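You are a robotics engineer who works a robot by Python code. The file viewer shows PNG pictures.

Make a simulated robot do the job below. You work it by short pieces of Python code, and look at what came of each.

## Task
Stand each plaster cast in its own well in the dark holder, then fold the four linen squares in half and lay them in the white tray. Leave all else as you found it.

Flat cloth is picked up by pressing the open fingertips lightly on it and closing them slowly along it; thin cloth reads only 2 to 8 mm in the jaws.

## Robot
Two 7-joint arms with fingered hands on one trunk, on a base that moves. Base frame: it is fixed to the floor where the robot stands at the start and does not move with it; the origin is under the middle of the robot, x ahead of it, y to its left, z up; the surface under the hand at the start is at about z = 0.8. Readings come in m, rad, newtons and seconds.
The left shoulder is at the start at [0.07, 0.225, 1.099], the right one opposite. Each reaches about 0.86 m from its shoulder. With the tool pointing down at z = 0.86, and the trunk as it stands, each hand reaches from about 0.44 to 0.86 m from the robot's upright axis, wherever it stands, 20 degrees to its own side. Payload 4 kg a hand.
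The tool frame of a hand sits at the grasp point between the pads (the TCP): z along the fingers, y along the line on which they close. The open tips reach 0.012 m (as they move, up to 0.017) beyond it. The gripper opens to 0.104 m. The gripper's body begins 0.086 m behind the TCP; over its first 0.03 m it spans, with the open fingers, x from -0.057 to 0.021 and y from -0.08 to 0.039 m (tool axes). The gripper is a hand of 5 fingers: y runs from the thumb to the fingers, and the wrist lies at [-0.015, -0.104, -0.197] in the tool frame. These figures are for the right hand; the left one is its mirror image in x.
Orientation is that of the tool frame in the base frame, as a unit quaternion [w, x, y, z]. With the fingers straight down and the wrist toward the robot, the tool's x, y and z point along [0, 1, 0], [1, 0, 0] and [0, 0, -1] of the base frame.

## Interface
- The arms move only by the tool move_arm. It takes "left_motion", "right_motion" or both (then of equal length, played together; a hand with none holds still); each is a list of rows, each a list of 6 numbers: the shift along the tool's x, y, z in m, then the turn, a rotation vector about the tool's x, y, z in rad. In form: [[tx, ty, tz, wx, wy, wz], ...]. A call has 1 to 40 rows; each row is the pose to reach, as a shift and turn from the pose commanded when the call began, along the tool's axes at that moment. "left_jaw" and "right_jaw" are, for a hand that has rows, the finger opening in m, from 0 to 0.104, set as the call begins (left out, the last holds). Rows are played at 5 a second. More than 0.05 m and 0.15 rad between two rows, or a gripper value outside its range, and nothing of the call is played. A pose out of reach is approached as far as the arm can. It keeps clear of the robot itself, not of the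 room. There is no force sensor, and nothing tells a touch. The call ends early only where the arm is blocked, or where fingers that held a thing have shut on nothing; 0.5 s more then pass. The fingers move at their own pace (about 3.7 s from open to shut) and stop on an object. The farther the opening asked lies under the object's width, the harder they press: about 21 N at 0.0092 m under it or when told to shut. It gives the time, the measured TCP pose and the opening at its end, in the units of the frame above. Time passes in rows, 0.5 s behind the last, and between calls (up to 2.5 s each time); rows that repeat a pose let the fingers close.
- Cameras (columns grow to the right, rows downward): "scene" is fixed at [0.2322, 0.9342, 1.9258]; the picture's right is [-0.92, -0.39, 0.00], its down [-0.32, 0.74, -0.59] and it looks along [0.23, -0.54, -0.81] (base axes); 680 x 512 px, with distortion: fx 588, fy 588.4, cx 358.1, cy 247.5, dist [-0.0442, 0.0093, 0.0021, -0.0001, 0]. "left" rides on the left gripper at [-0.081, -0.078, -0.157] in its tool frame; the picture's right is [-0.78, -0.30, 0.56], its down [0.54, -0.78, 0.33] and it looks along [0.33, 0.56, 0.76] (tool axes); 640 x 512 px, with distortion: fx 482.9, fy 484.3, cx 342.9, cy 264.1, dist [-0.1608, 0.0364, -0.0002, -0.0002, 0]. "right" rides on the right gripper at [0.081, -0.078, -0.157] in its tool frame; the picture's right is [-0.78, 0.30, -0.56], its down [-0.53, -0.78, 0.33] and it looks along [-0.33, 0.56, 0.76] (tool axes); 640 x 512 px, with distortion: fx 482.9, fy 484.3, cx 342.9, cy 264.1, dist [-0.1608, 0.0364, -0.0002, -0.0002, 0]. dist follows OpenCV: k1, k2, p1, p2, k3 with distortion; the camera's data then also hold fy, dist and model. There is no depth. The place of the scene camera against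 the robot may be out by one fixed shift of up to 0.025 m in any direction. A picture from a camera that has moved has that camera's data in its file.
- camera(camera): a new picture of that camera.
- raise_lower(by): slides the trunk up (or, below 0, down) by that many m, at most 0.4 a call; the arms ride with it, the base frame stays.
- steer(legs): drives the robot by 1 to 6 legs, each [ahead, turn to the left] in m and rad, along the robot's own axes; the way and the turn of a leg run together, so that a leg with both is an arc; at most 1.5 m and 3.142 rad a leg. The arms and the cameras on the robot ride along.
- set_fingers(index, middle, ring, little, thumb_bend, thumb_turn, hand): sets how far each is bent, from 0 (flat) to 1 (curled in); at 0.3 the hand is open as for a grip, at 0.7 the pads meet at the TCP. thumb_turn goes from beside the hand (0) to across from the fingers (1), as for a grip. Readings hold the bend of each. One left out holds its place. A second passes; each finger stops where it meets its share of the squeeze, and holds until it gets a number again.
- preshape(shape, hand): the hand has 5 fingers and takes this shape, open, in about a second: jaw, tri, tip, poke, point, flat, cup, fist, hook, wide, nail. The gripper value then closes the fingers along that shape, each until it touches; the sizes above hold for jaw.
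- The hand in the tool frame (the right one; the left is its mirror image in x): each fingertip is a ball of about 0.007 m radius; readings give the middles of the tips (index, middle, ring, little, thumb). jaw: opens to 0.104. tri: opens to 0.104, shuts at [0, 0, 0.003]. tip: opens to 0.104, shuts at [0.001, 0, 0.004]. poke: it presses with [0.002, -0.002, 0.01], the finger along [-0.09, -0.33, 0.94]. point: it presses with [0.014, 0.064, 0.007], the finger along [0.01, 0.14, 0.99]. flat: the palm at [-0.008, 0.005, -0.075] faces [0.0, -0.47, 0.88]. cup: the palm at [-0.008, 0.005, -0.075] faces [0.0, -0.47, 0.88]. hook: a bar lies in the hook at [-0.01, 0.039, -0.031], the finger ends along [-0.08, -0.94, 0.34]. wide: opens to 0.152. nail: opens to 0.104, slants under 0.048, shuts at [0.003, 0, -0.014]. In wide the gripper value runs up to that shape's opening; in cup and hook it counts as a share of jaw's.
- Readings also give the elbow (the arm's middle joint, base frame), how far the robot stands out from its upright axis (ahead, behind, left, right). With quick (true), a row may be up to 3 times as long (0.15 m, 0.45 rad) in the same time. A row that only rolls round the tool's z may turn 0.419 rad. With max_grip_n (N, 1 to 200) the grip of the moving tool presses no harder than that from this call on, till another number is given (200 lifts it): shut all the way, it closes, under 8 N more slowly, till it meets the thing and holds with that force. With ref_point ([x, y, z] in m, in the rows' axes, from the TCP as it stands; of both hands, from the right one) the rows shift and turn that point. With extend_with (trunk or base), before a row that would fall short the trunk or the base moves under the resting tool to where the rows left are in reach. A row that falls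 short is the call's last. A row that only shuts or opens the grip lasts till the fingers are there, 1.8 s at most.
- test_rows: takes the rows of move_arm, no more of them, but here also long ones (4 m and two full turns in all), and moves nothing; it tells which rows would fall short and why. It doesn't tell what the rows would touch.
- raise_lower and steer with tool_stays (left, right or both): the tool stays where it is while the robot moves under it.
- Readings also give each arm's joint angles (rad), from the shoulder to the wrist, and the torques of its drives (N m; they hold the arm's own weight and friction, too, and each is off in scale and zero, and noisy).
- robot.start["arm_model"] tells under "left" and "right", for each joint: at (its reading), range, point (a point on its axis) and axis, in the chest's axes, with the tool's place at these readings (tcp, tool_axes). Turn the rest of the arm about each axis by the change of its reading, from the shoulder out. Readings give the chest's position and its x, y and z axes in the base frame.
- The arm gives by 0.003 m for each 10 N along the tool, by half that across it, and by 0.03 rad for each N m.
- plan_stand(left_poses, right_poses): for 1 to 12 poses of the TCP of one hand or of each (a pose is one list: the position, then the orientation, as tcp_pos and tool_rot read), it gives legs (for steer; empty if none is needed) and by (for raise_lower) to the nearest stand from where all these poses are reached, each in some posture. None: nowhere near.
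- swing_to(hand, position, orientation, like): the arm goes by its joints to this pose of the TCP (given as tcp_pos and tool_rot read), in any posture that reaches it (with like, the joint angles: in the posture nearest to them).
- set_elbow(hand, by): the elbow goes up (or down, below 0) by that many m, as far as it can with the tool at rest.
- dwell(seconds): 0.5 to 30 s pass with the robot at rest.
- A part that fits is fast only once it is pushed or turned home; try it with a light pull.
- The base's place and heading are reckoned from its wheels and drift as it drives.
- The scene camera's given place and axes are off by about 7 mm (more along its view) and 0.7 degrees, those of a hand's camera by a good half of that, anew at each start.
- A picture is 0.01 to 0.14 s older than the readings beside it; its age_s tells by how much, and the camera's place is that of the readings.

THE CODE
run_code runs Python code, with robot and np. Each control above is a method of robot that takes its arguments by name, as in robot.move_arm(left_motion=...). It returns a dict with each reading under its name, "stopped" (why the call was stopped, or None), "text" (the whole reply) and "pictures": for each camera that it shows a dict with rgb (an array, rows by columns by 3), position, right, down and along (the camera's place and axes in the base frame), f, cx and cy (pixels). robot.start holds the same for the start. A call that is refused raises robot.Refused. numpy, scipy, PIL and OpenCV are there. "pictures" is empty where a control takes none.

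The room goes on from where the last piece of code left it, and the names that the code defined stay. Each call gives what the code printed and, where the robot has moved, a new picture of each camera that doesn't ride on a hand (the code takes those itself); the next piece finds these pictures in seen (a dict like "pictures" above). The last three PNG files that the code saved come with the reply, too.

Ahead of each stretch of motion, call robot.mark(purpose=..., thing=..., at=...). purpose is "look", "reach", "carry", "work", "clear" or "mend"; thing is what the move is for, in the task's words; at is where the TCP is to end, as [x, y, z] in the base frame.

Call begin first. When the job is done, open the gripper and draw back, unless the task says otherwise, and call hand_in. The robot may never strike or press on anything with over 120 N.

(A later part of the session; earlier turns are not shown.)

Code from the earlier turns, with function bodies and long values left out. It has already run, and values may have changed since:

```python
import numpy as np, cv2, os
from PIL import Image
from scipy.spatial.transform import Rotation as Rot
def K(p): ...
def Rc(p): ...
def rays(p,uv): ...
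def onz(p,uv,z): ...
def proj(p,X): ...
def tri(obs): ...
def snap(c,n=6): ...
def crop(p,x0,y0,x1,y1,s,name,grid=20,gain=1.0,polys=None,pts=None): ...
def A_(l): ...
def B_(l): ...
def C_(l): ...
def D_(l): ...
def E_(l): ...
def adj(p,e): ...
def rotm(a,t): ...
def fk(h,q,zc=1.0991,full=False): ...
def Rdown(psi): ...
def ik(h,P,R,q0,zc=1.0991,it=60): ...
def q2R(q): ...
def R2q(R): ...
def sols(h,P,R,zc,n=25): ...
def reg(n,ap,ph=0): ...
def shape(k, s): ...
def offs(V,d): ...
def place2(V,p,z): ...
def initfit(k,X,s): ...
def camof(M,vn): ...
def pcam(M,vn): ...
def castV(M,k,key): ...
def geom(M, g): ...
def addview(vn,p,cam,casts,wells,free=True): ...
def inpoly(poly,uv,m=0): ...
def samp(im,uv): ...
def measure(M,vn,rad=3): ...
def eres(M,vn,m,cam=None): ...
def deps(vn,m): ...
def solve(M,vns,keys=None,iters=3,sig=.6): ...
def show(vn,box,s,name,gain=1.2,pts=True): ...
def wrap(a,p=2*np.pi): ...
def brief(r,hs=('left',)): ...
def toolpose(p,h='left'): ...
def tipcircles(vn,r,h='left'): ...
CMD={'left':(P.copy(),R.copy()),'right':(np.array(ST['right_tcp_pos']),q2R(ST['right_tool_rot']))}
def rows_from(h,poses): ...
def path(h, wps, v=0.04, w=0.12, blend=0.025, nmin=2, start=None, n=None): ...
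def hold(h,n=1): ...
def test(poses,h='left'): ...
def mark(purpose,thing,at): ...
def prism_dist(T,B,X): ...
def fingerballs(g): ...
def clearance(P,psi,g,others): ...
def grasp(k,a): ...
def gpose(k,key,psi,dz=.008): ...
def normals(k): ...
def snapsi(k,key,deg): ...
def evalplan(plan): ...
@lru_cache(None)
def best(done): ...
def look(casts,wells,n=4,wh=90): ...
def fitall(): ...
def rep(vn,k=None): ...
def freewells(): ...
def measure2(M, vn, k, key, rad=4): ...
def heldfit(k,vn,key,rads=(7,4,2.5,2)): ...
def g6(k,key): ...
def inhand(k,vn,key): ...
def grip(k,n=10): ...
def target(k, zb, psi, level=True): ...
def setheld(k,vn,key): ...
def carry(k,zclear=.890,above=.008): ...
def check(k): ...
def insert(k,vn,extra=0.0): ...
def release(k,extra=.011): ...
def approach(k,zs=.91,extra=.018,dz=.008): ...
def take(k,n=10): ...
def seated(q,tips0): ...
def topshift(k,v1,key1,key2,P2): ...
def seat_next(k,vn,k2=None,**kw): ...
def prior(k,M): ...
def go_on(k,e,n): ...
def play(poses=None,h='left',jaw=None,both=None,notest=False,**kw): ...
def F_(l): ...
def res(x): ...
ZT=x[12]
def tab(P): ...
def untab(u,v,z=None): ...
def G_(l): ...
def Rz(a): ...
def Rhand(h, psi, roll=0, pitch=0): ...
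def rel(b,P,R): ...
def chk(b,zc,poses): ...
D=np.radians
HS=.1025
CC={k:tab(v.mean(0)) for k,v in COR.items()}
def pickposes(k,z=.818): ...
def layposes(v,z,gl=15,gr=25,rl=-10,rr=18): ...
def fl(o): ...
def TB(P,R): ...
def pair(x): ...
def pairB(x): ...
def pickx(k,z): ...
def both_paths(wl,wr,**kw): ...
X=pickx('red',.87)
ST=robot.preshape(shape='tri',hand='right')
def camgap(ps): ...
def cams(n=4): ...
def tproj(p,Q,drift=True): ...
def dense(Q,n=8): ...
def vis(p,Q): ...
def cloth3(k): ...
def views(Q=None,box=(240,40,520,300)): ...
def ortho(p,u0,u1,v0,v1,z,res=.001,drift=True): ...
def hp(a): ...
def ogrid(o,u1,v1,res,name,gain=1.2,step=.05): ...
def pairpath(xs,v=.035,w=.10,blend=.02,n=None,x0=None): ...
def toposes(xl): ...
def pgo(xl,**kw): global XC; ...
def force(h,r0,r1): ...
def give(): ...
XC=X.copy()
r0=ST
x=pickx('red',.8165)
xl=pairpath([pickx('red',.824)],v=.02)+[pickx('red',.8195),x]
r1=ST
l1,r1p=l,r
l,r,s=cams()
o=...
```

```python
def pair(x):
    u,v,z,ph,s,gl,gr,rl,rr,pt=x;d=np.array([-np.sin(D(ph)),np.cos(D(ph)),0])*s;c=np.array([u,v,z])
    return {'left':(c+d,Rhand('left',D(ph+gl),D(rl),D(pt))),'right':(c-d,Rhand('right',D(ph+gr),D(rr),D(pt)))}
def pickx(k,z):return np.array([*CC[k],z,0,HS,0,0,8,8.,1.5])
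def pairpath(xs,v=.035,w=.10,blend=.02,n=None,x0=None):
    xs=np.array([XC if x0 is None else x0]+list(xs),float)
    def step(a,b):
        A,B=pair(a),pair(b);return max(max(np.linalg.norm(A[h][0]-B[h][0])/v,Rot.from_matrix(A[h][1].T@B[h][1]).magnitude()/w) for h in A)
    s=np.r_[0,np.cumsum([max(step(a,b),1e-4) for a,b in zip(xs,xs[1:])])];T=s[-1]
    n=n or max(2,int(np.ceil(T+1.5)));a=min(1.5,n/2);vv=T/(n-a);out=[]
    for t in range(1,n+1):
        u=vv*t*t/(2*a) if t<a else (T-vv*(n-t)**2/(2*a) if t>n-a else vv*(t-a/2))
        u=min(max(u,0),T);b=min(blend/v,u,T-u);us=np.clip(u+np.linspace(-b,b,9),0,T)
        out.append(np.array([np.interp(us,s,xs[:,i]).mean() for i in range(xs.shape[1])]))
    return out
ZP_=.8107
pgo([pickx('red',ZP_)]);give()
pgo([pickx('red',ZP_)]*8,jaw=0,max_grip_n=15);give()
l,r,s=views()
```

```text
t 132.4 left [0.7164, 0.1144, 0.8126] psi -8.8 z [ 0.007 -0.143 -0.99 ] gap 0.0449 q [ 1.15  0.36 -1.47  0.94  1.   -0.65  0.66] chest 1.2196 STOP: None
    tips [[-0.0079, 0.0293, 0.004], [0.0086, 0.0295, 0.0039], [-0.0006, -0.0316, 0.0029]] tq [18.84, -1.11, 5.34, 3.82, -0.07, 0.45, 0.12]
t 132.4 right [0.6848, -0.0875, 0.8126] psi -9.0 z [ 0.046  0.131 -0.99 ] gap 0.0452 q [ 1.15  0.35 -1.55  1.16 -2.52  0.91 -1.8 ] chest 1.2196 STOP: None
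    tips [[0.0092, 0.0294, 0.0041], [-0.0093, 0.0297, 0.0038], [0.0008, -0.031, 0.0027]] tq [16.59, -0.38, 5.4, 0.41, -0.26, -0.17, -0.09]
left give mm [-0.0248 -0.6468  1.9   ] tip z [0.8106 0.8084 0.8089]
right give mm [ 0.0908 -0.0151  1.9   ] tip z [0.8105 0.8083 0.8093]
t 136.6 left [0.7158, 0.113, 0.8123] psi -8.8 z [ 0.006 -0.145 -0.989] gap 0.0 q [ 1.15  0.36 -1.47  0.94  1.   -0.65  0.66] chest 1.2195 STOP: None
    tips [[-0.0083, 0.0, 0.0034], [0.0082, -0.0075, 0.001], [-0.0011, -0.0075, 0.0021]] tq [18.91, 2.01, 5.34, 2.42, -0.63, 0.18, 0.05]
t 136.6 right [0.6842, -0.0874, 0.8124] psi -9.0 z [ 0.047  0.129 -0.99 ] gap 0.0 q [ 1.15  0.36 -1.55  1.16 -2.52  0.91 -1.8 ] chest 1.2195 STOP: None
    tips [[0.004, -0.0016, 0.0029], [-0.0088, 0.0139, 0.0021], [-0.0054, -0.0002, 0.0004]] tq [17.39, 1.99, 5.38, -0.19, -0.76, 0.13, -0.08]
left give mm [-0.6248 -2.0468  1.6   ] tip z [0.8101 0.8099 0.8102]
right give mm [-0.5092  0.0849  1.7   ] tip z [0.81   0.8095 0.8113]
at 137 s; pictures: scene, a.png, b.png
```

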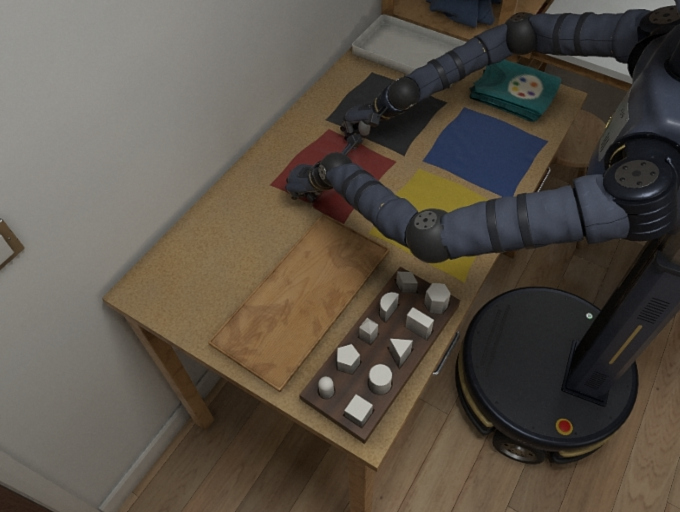

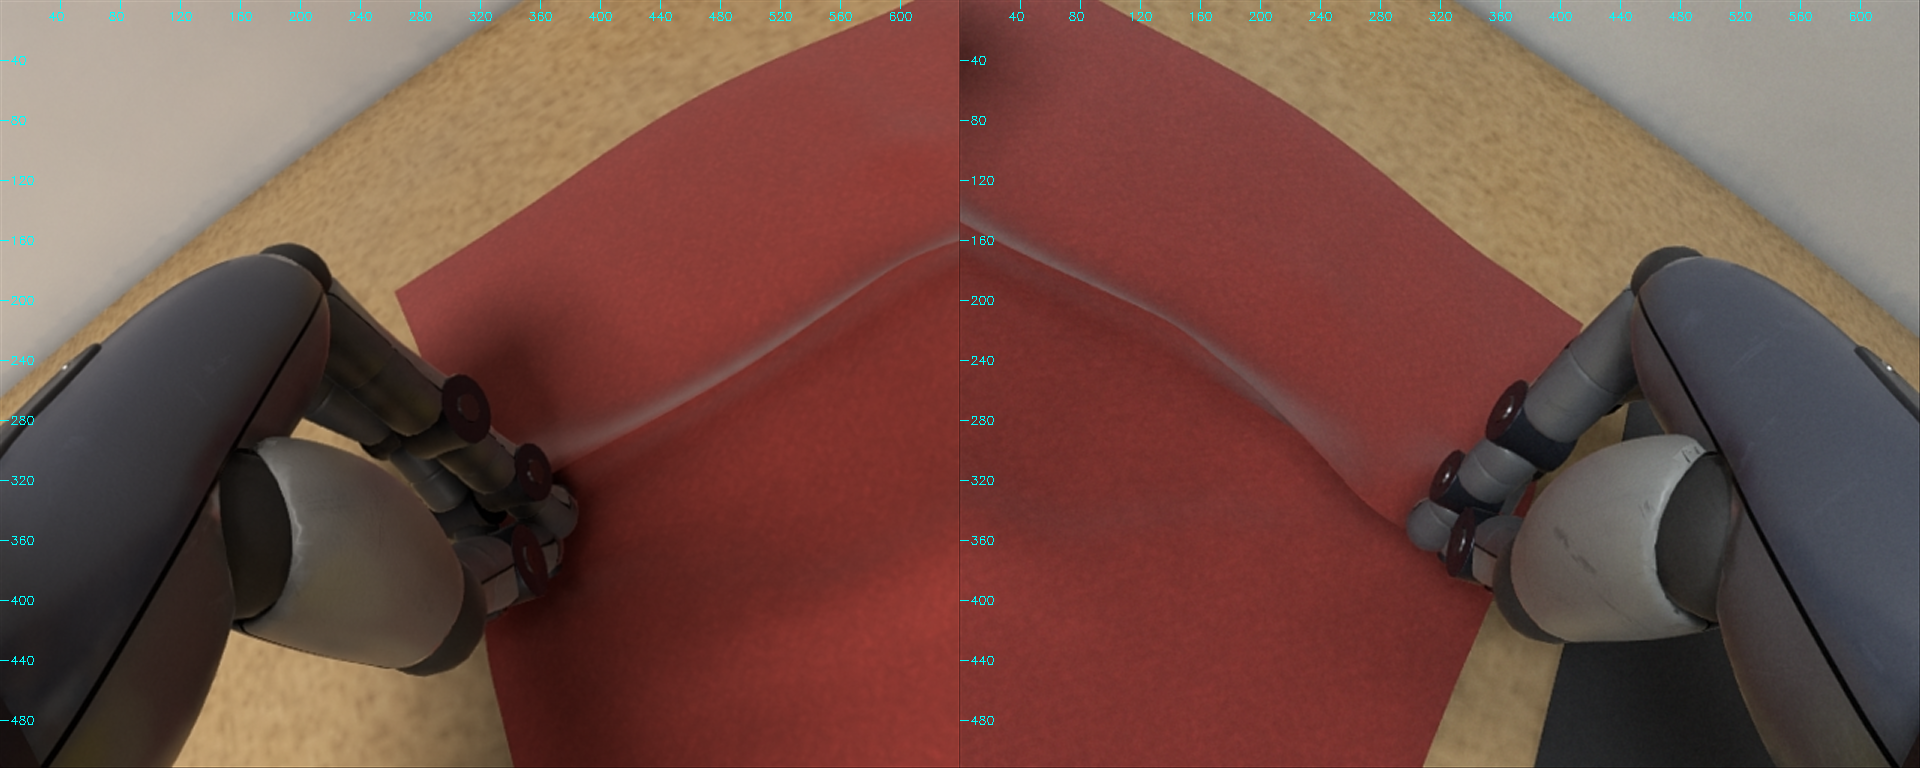

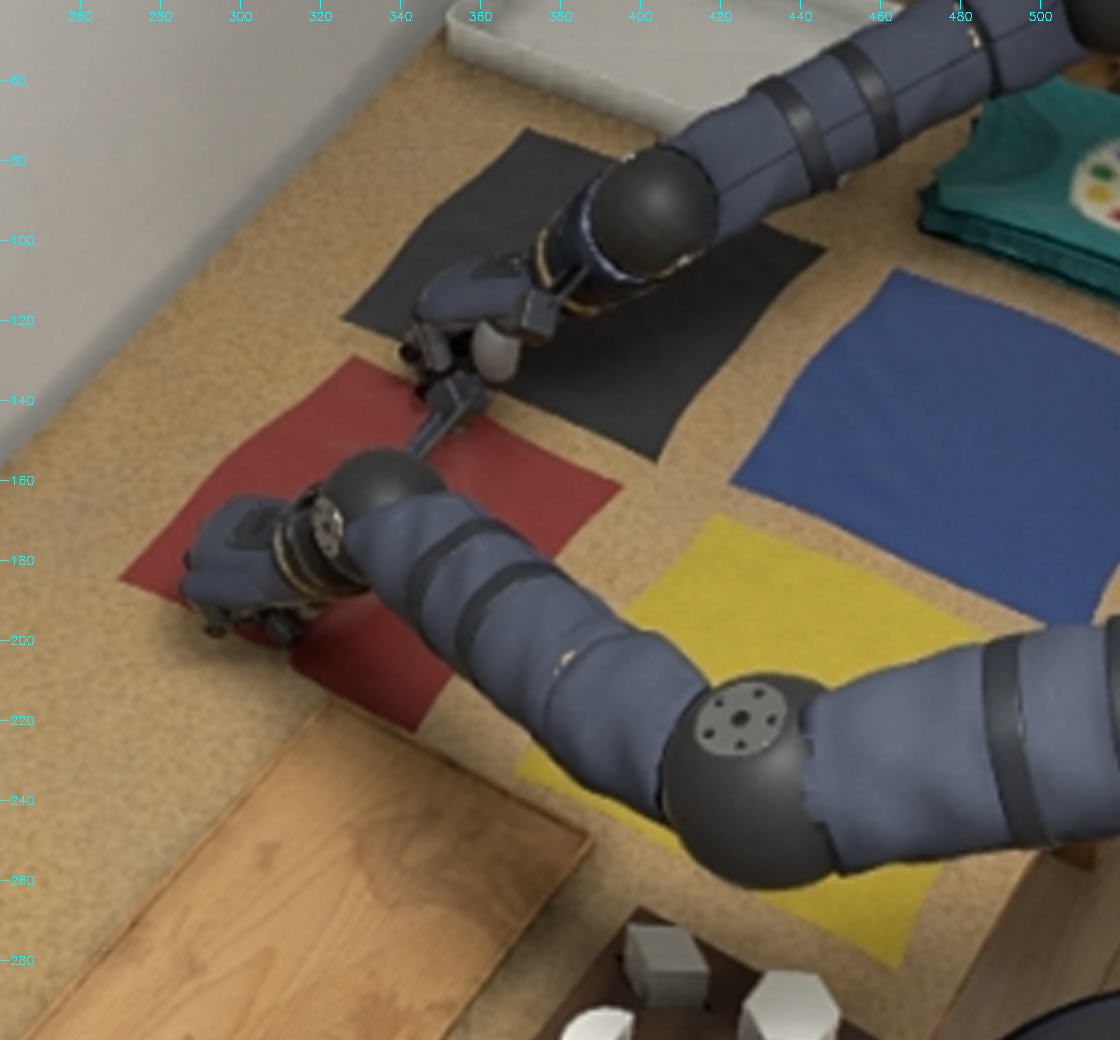

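```python
l,r,s=cams(8)
o=[crop(p,*bx,5,'a.png',gain=g) for p,bx,g in((l,(270,260,450,440),2.6),(r,(230,260,410,440),2.0))]
Image.fromarray(np.hstack(o)).save('a.png')
_=ogrid(ortho(s,.5,.87,-.08,.3,ZT,.0004),.87,.3,.0004,'b.png',1.9)
a=ogrid(ortho(l,.6,.85,.05,.33,ZT,.0004),.85,.33,.0004,'c.png',1.6);b=ogrid(ortho(r,.6,.85,-.08,.2,ZT,.0004),.85,.2,.0004,'c.png',1.6);Image.fromarray(np.hstack([a,b])).save('c.png')
print(ST['left_bend'],ST['right_bend'])
```

```text
[0.71, 0.74, 1.0, 1.0, 0.68, 1.0] [0.71, 0.66, 1.0, 1.0, 0.7, 1.0]
at 137 s; pictures: a.png, b.png, c.png
```

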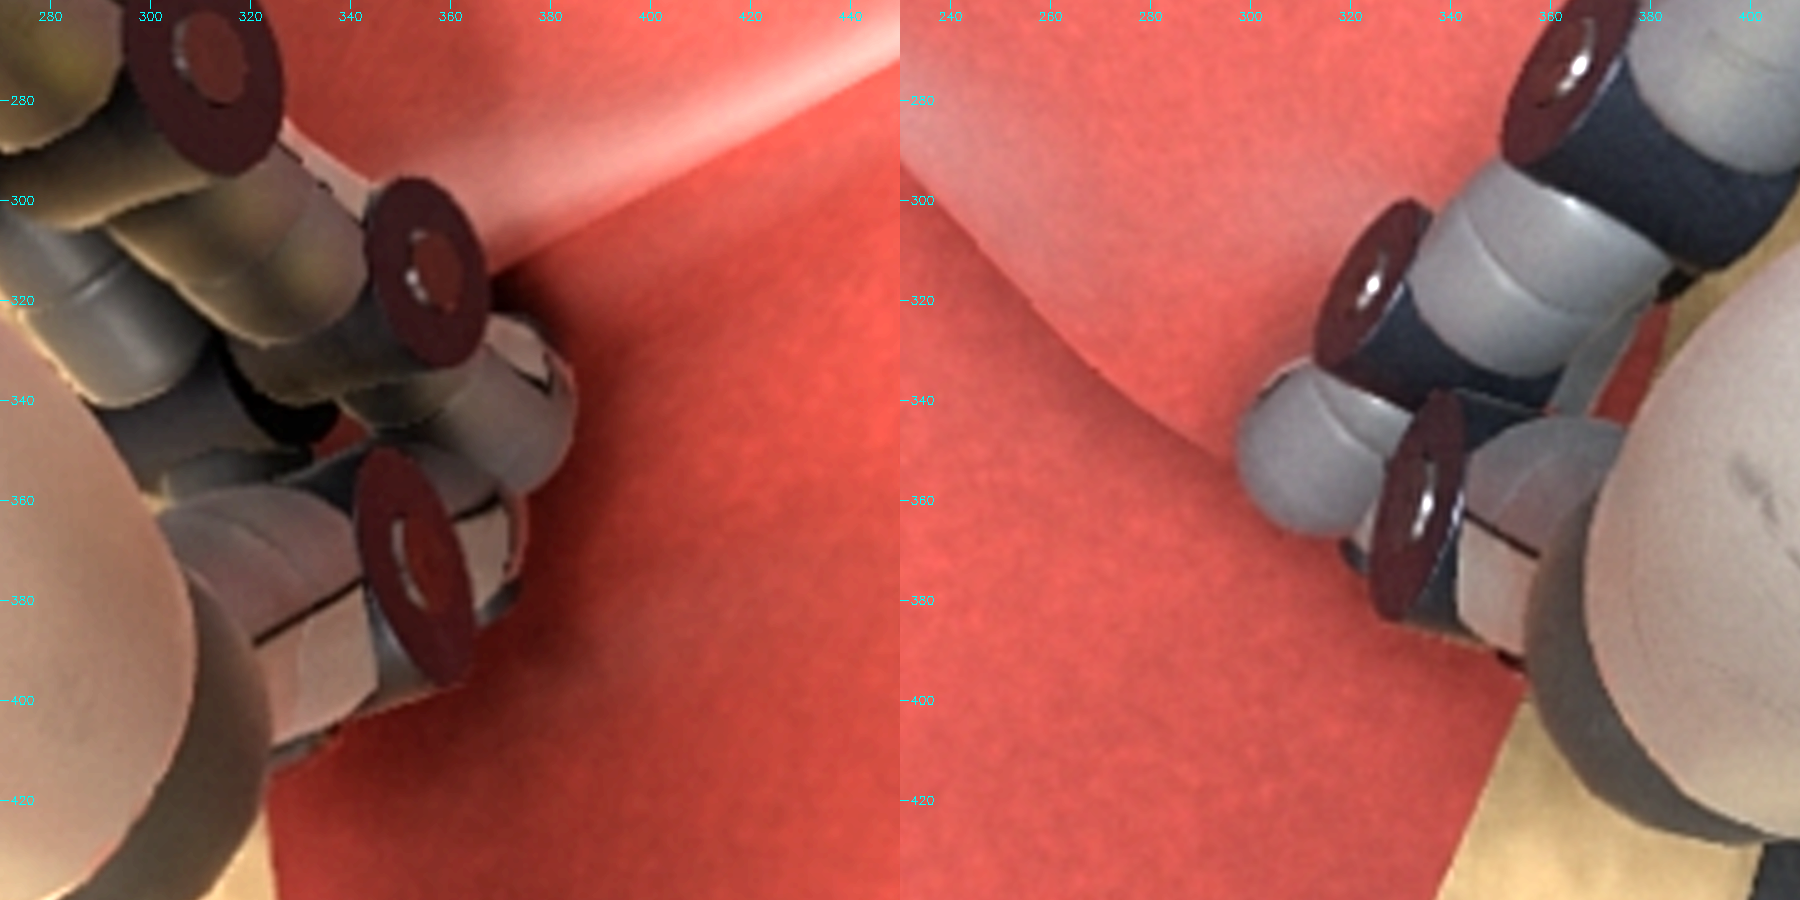

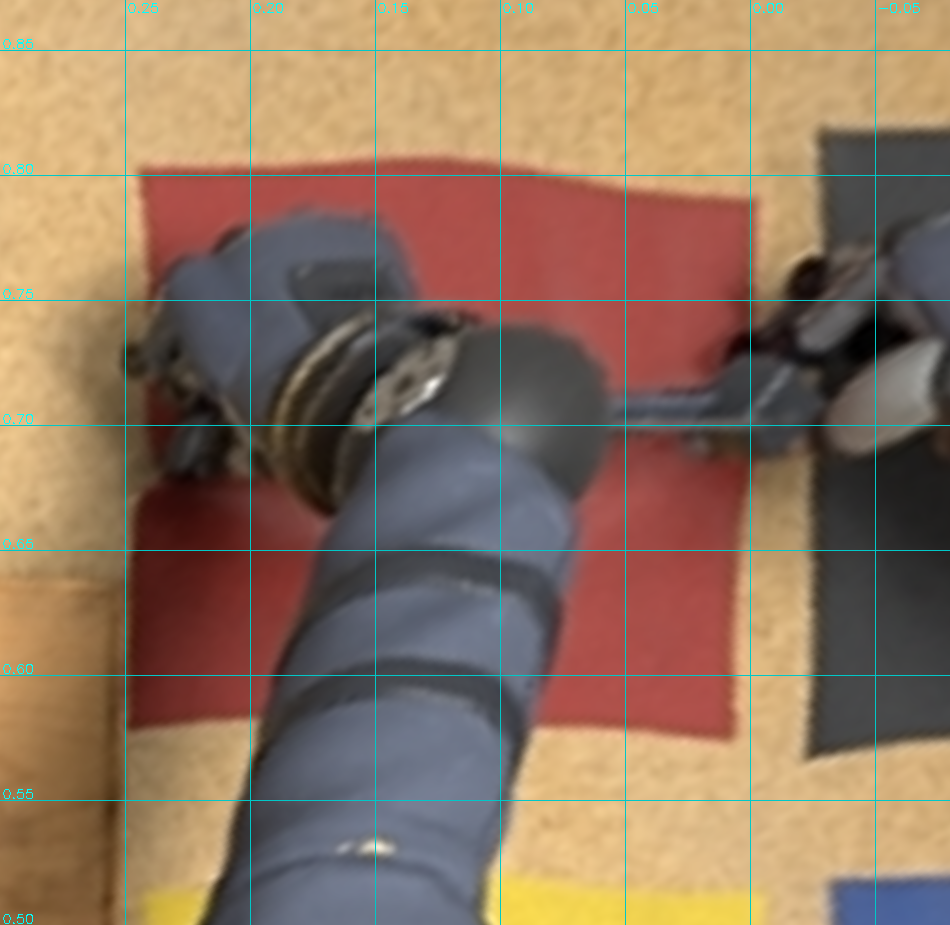

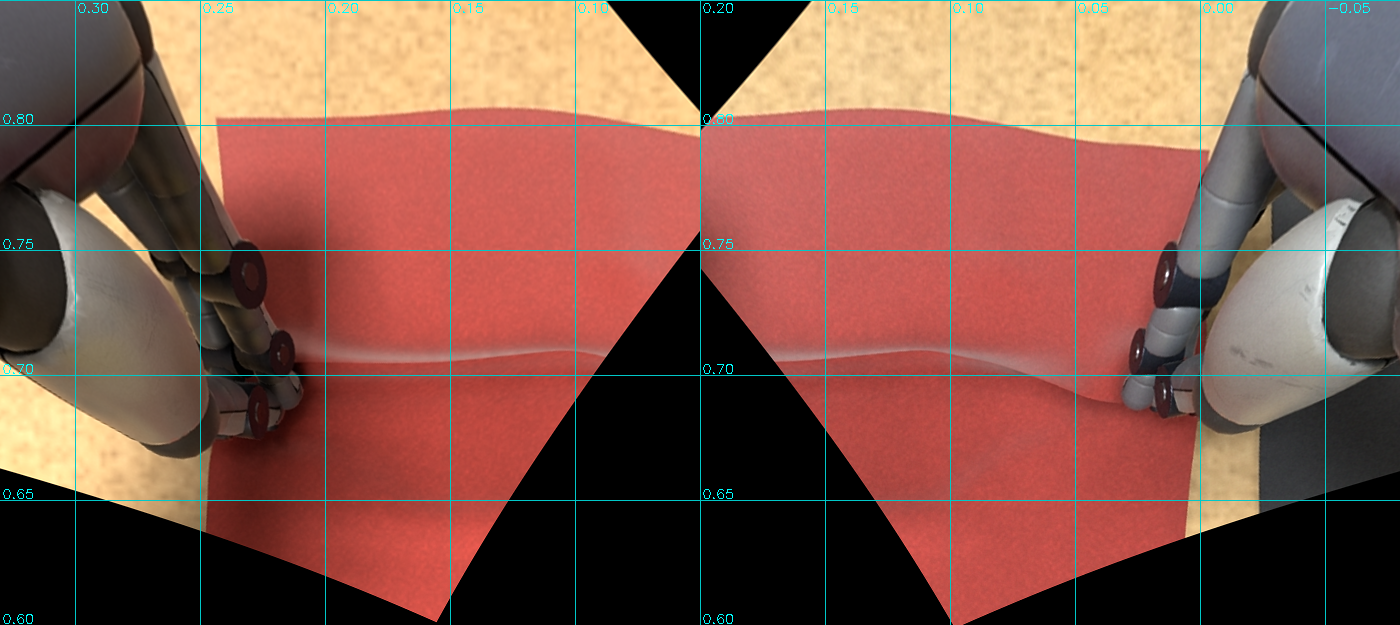

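```python
mark('work','linen square (red)',pairB(pickx('red',.832))['right'][0])
pgo(pairpath([pickx('red',.832)],v=.008));give()
l,r,s=views()
o=[crop(p,*bx,4,'c.png',gain=g) for p,bx,g in((l,(260,240,480,460),2.4),(r,(200,240,420,460),1.9))]
Image.fromarray(np.hstack(o)).save('c.png')
```

```text
t 138.0 left [0.7166, 0.1151, 0.8314] psi -8.8 z [ 0.006 -0.145 -0.989] gap 0.0 q [ 1.19  0.39 -1.49  1.    1.01 -0.68  0.68] chest 1.2192 STOP: None
    tips [[-0.0098, 0.001, 0.0029], [0.0094, -0.0058, 0.0013], [-0.0012, -0.0062, 0.0025]] tq [20.84, 0.82, 6.64, 3.23, -0.41, 0.71, 0.04]
t 138.0 right [0.685, -0.088, 0.8325] psi -9.0 z [ 0.046  0.131 -0.99 ] gap 0.0 q [ 1.18  0.38 -1.54  1.21 -2.5   0.95 -1.81] chest 1.2192 STOP: None
    tips [[0.004, -0.0016, 0.0029], [-0.0092, 0.0139, 0.0025], [-0.0054, -0.0002, 0.0004]] tq [18.81, 0.15, 6.64, 1.03, -0.56, -0.21, -0.12]
left give mm [ 0.1752  0.0532 -0.6   ] tip z [0.83   0.8286 0.8289]
right give mm [ 0.2908 -0.5151  0.5   ] tip z [0.8301 0.8291 0.8314]
at 138 s; pictures: scene, a.png, b.png, c.png
```

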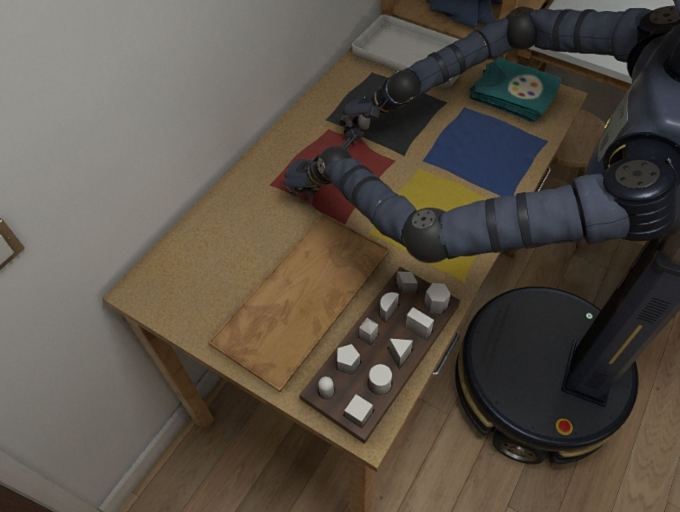

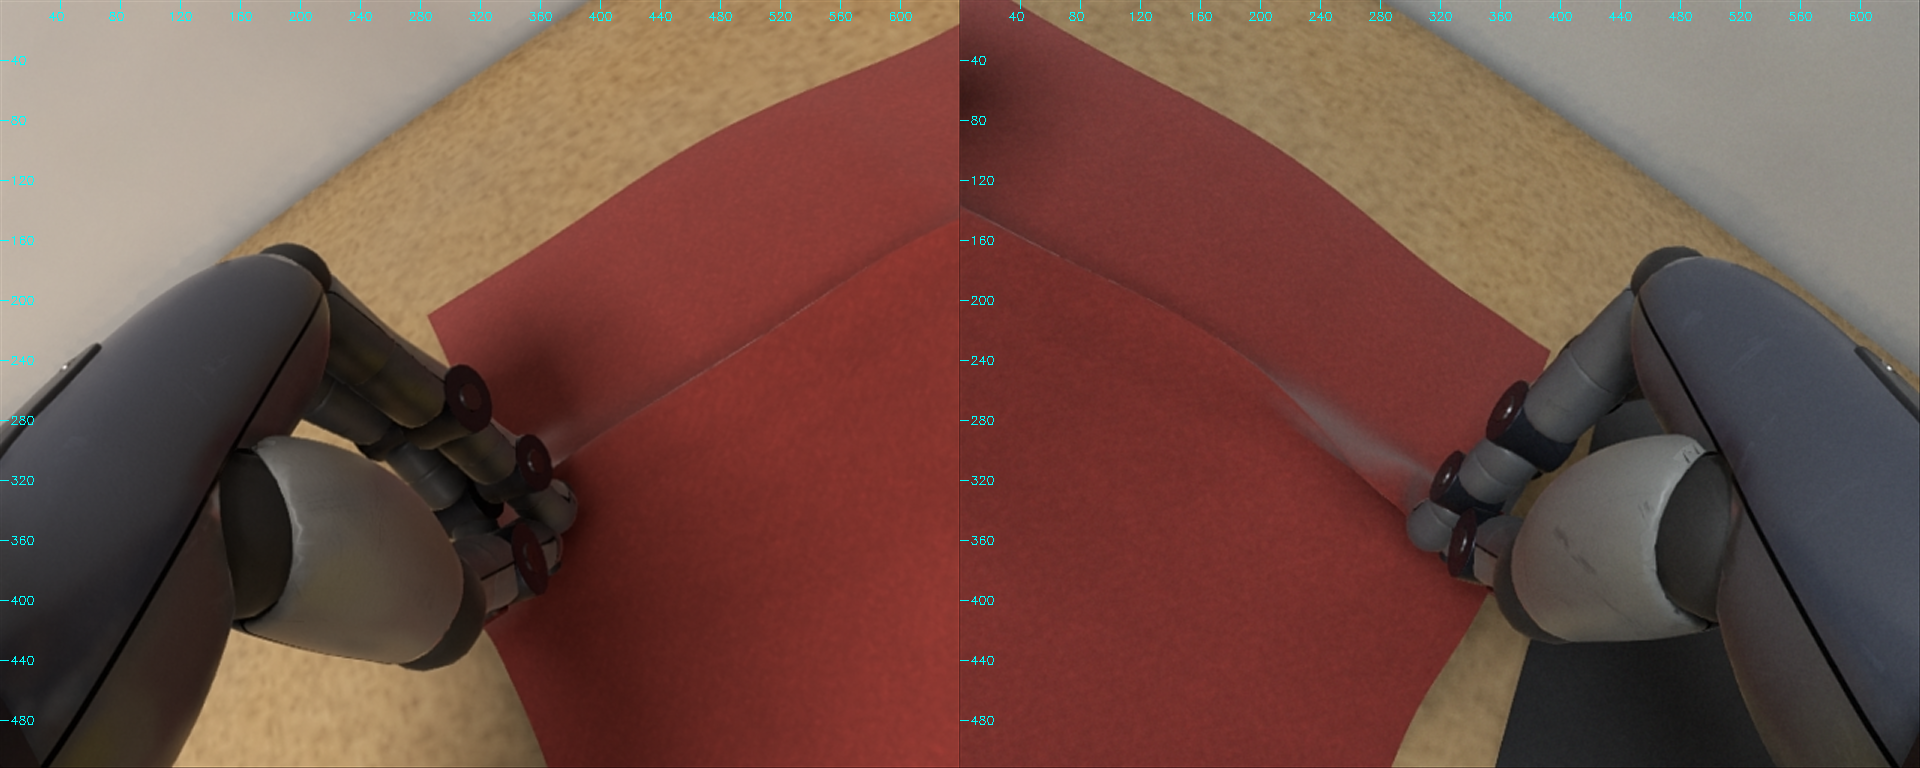

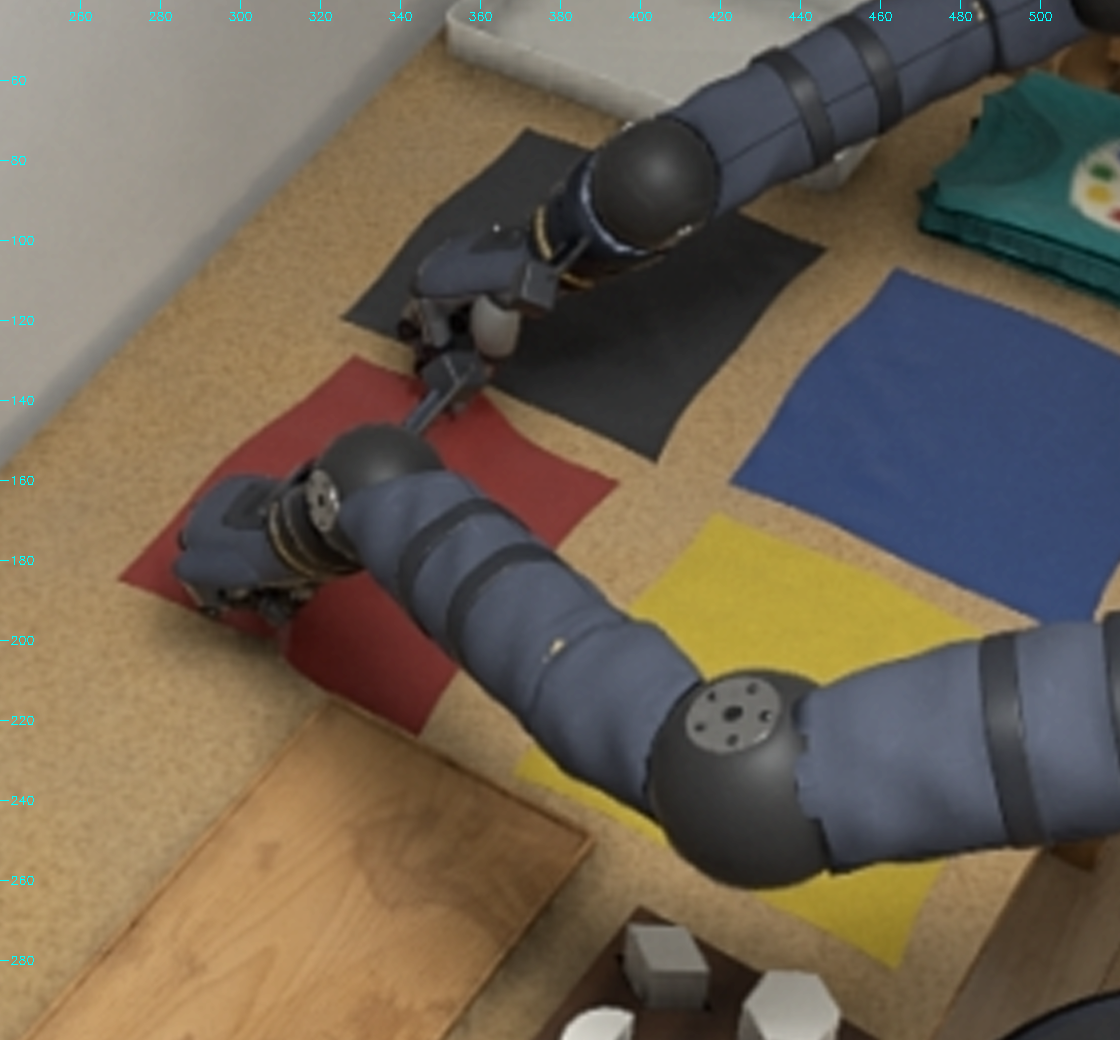

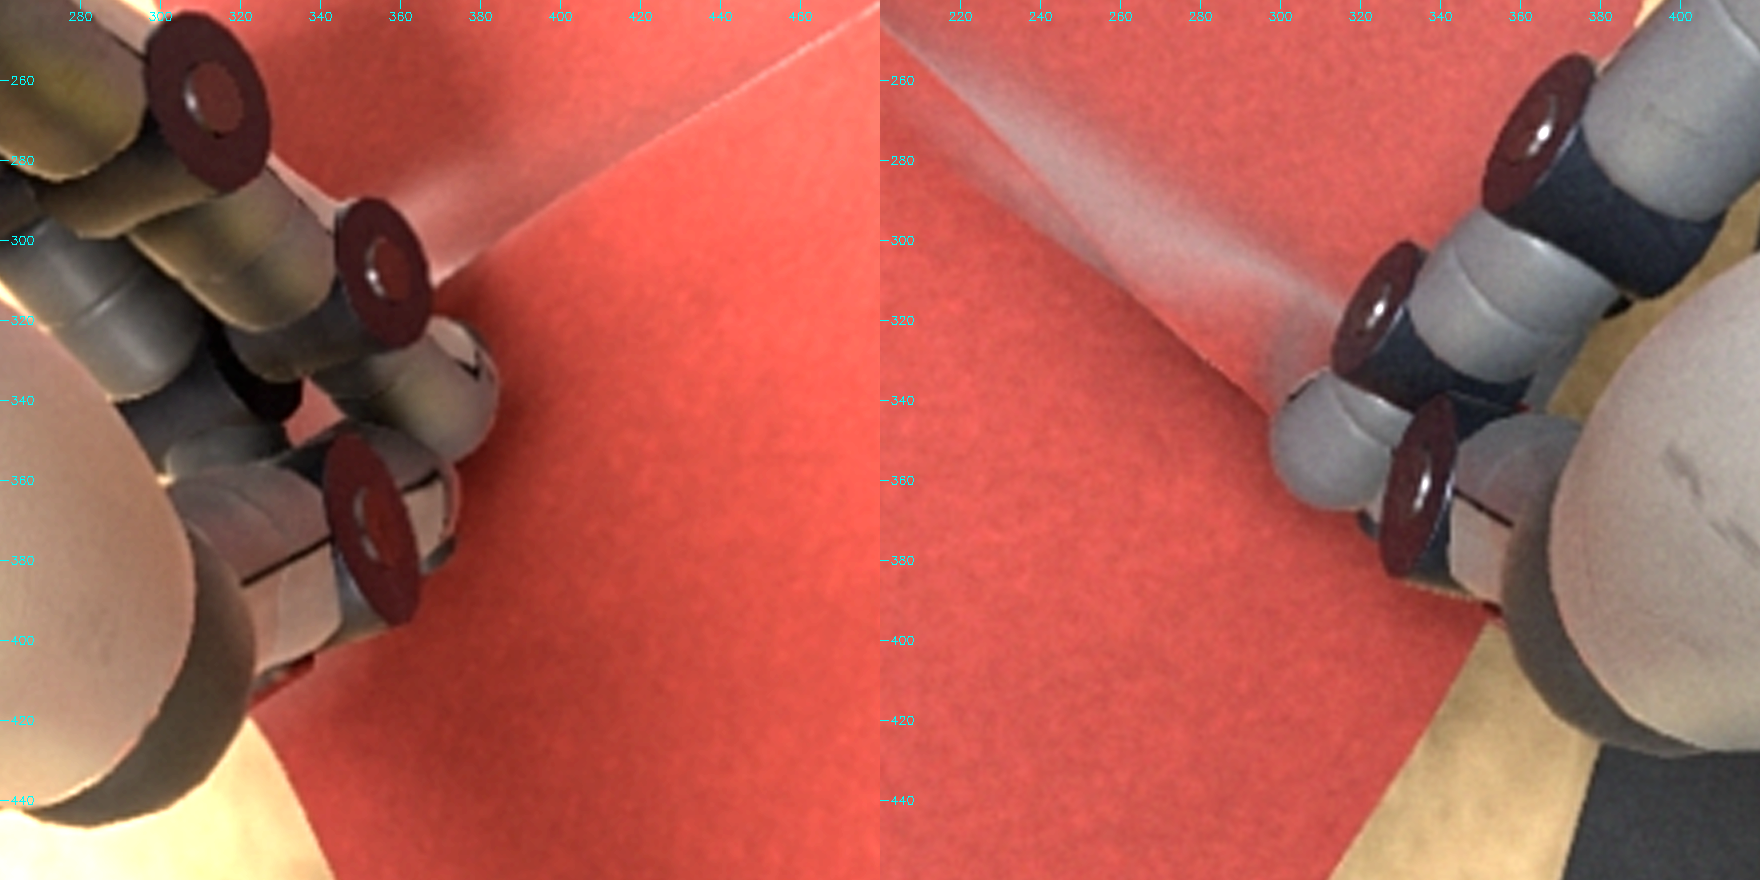

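```python
mark('work','linen square (red)',pairB(pickx('red',.96))['right'][0])
pgo(pairpath([pickx('red',.96)],v=.016));give()
l,r,s=views()
crop(s,260,90,420,230,7,'c.png',gain=1.8)
```

```text
t 140.6 left [0.7169, 0.1151, 0.9597] psi -8.8 z [ 0.006 -0.145 -0.989] gap 0.0005 q [ 1.37  0.48 -1.44  1.2   1.09 -0.92  0.7 ] chest 1.2188 STOP: None
    tips [[-0.0083, -0.0016, 0.003], [0.0104, 0.0022, 0.0033], [0.0015, -0.0099, 0.0015]] tq [21.12, 0.2, 7.86, 3.88, -0.39, 0.69, 0.11]
t 140.6 right [0.6856, -0.0882, 0.9599] psi -9.0 z [ 0.046  0.131 -0.99 ] gap 0.0 q [ 1.36  0.44 -1.45  1.39 -2.34  1.17 -1.89] chest 1.2188 STOP: None
    tips [[0.004, -0.0016, 0.0029], [-0.0092, 0.0139, 0.0025], [-0.0054, -0.0002, 0.0004]] tq [18.32, -0.74, 7.33, 0.71, -0.7, -0.53, 0.04]
left give mm [ 0.4752  0.0532 -0.3   ] tip z [0.9579 0.955  0.9577]
right give mm [ 0.8908 -0.7151 -0.1   ] tip z [0.9575 0.9565 0.9588]
at 141 s; pictures: scene, a.png, b.png, c.png
```

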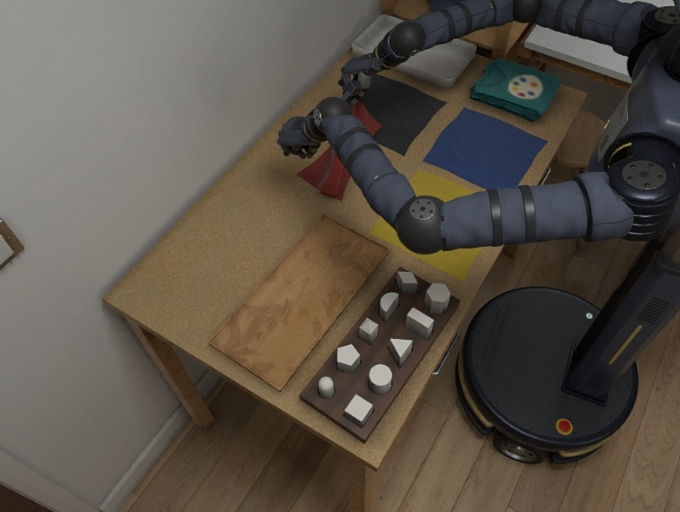

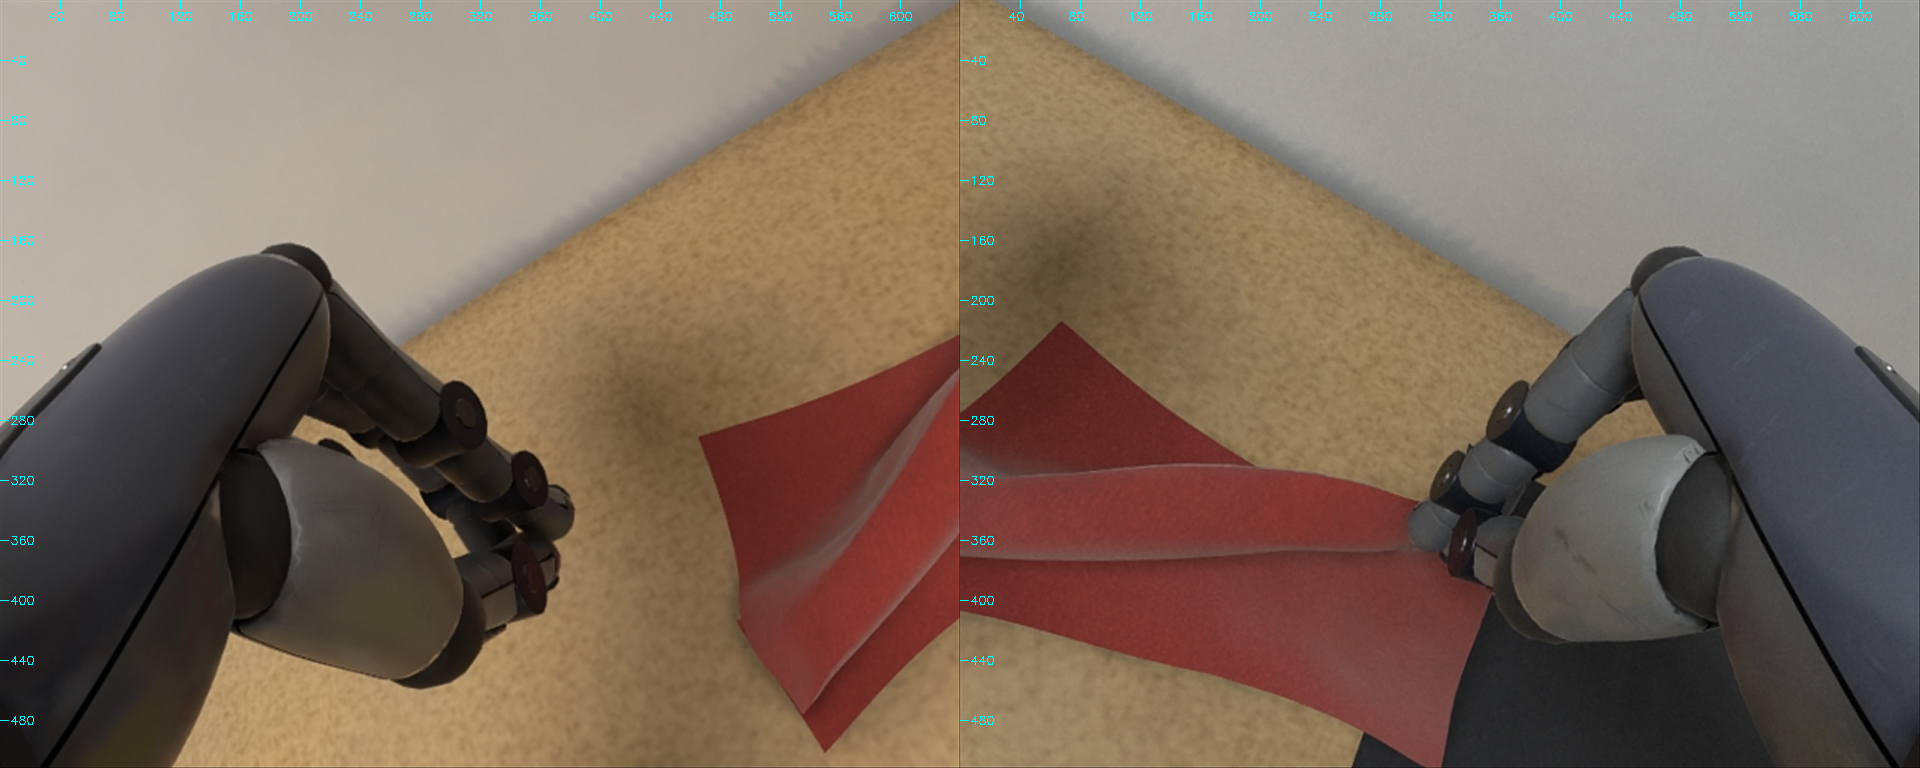

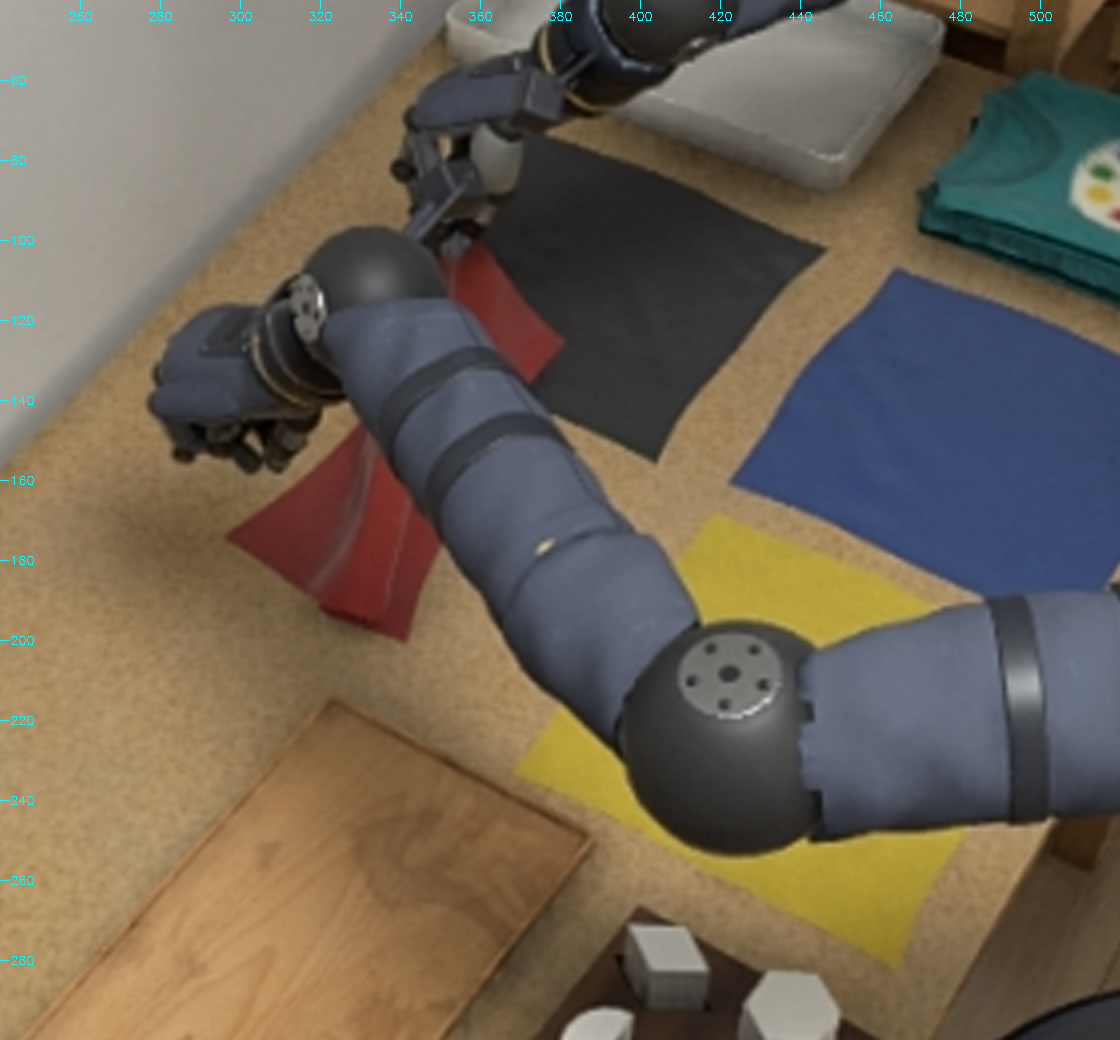

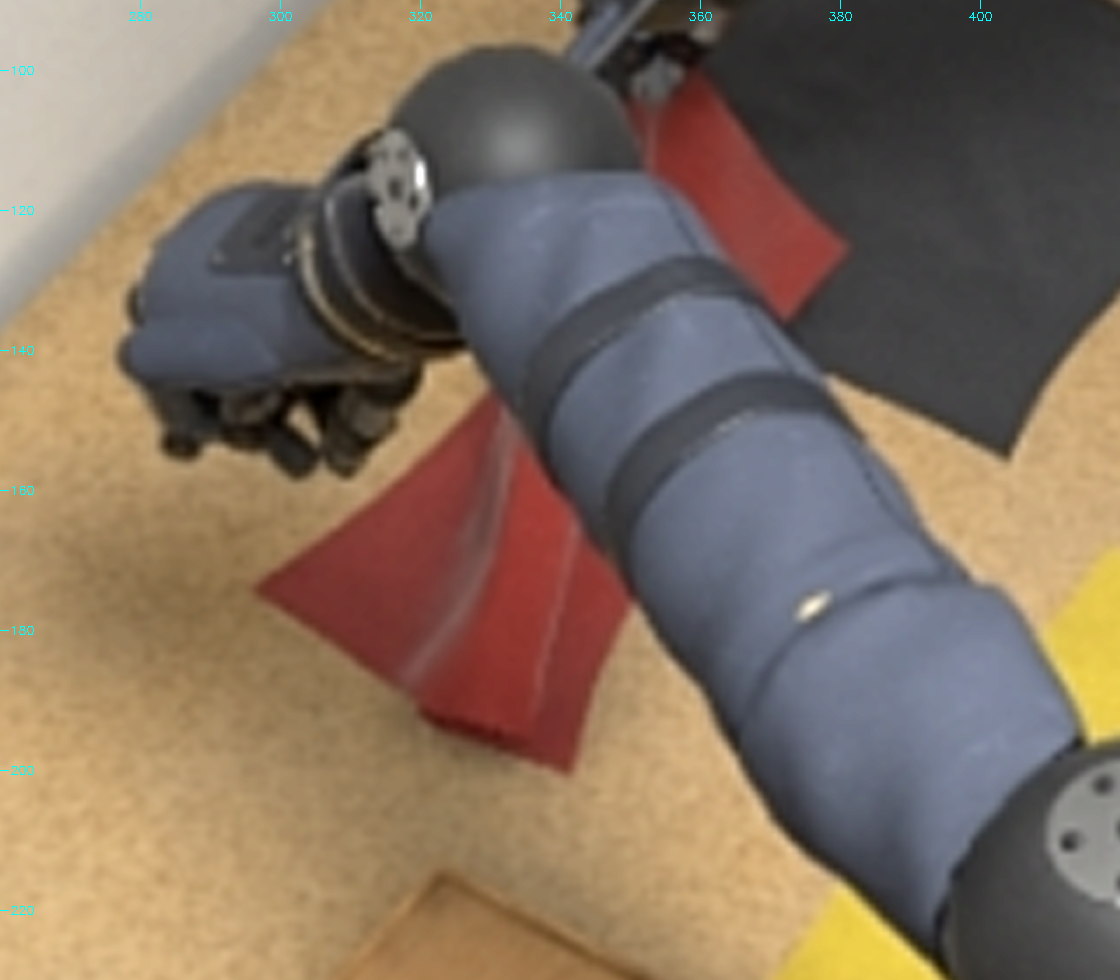

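```python
l,r,s=cams(8)
def T3(X):X=np.array(X,float);return np.r_[tab(X),X[2]] if X.ndim==1 else np.c_[tab(X),X[:,2]]
def H_(q):return np.array([q],float)/7+[260,90]
for nm,o in dict(farleft=[(l,[np.array((699,437))/1.5]),(s,H_((255,589))),(r,[np.array((1061-960,321))/1.5])],nearleft=[(l,[np.array((825,752))/1.5]),(s,H_((571,774)))],pleat1=[(l,[np.array((738,620))/1.5]),(s,H_((418,712)))],pleat2=[(l,[np.array((806,712))/1.5]),(s,H_((530,738)))]).items():
    X,e=tri(o);print(nm,T3(X),np.round(e,4))
d=rays(s,H_((848,246)))[0];Pp=np.array(ST['right_tcp_pos'])
for z in(.90,.88,.86,.84,.82):
    X=onz(s,H_((848,246)),z)[0];print(T3(X),np.linalg.norm(X-Pp))
crop(r,0,150,480,512,3,'a.png',gain=1.6);crop(l,400,200,640,512,3,'b.png',gain=1.6)
```

```text
farleft [0.7666 0.1795 0.8062] [0.0004 0.001  0.0009]
nearleft [0.6203 0.1912 0.8051] [0.0006 0.0006]
pleat1 [0.6802 0.1996 0.8098] [0.0003 0.0003]
pleat2 [0.6367 0.1909 0.8138] [0.0011 0.0011]
[ 0.6257 -0.0004  0.9   ] 0.09071578759508829
[ 0.6363 -0.0193  0.88  ] 0.10409501170874133
[ 0.6469 -0.0382  0.86  ] 0.12321202870652664
[ 0.6575 -0.057   0.84  ] 0.14582747266891108
[ 0.6682 -0.0759  0.82  ] 0.17055531291553244
at 141 s; pictures: a.png, b.png
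```

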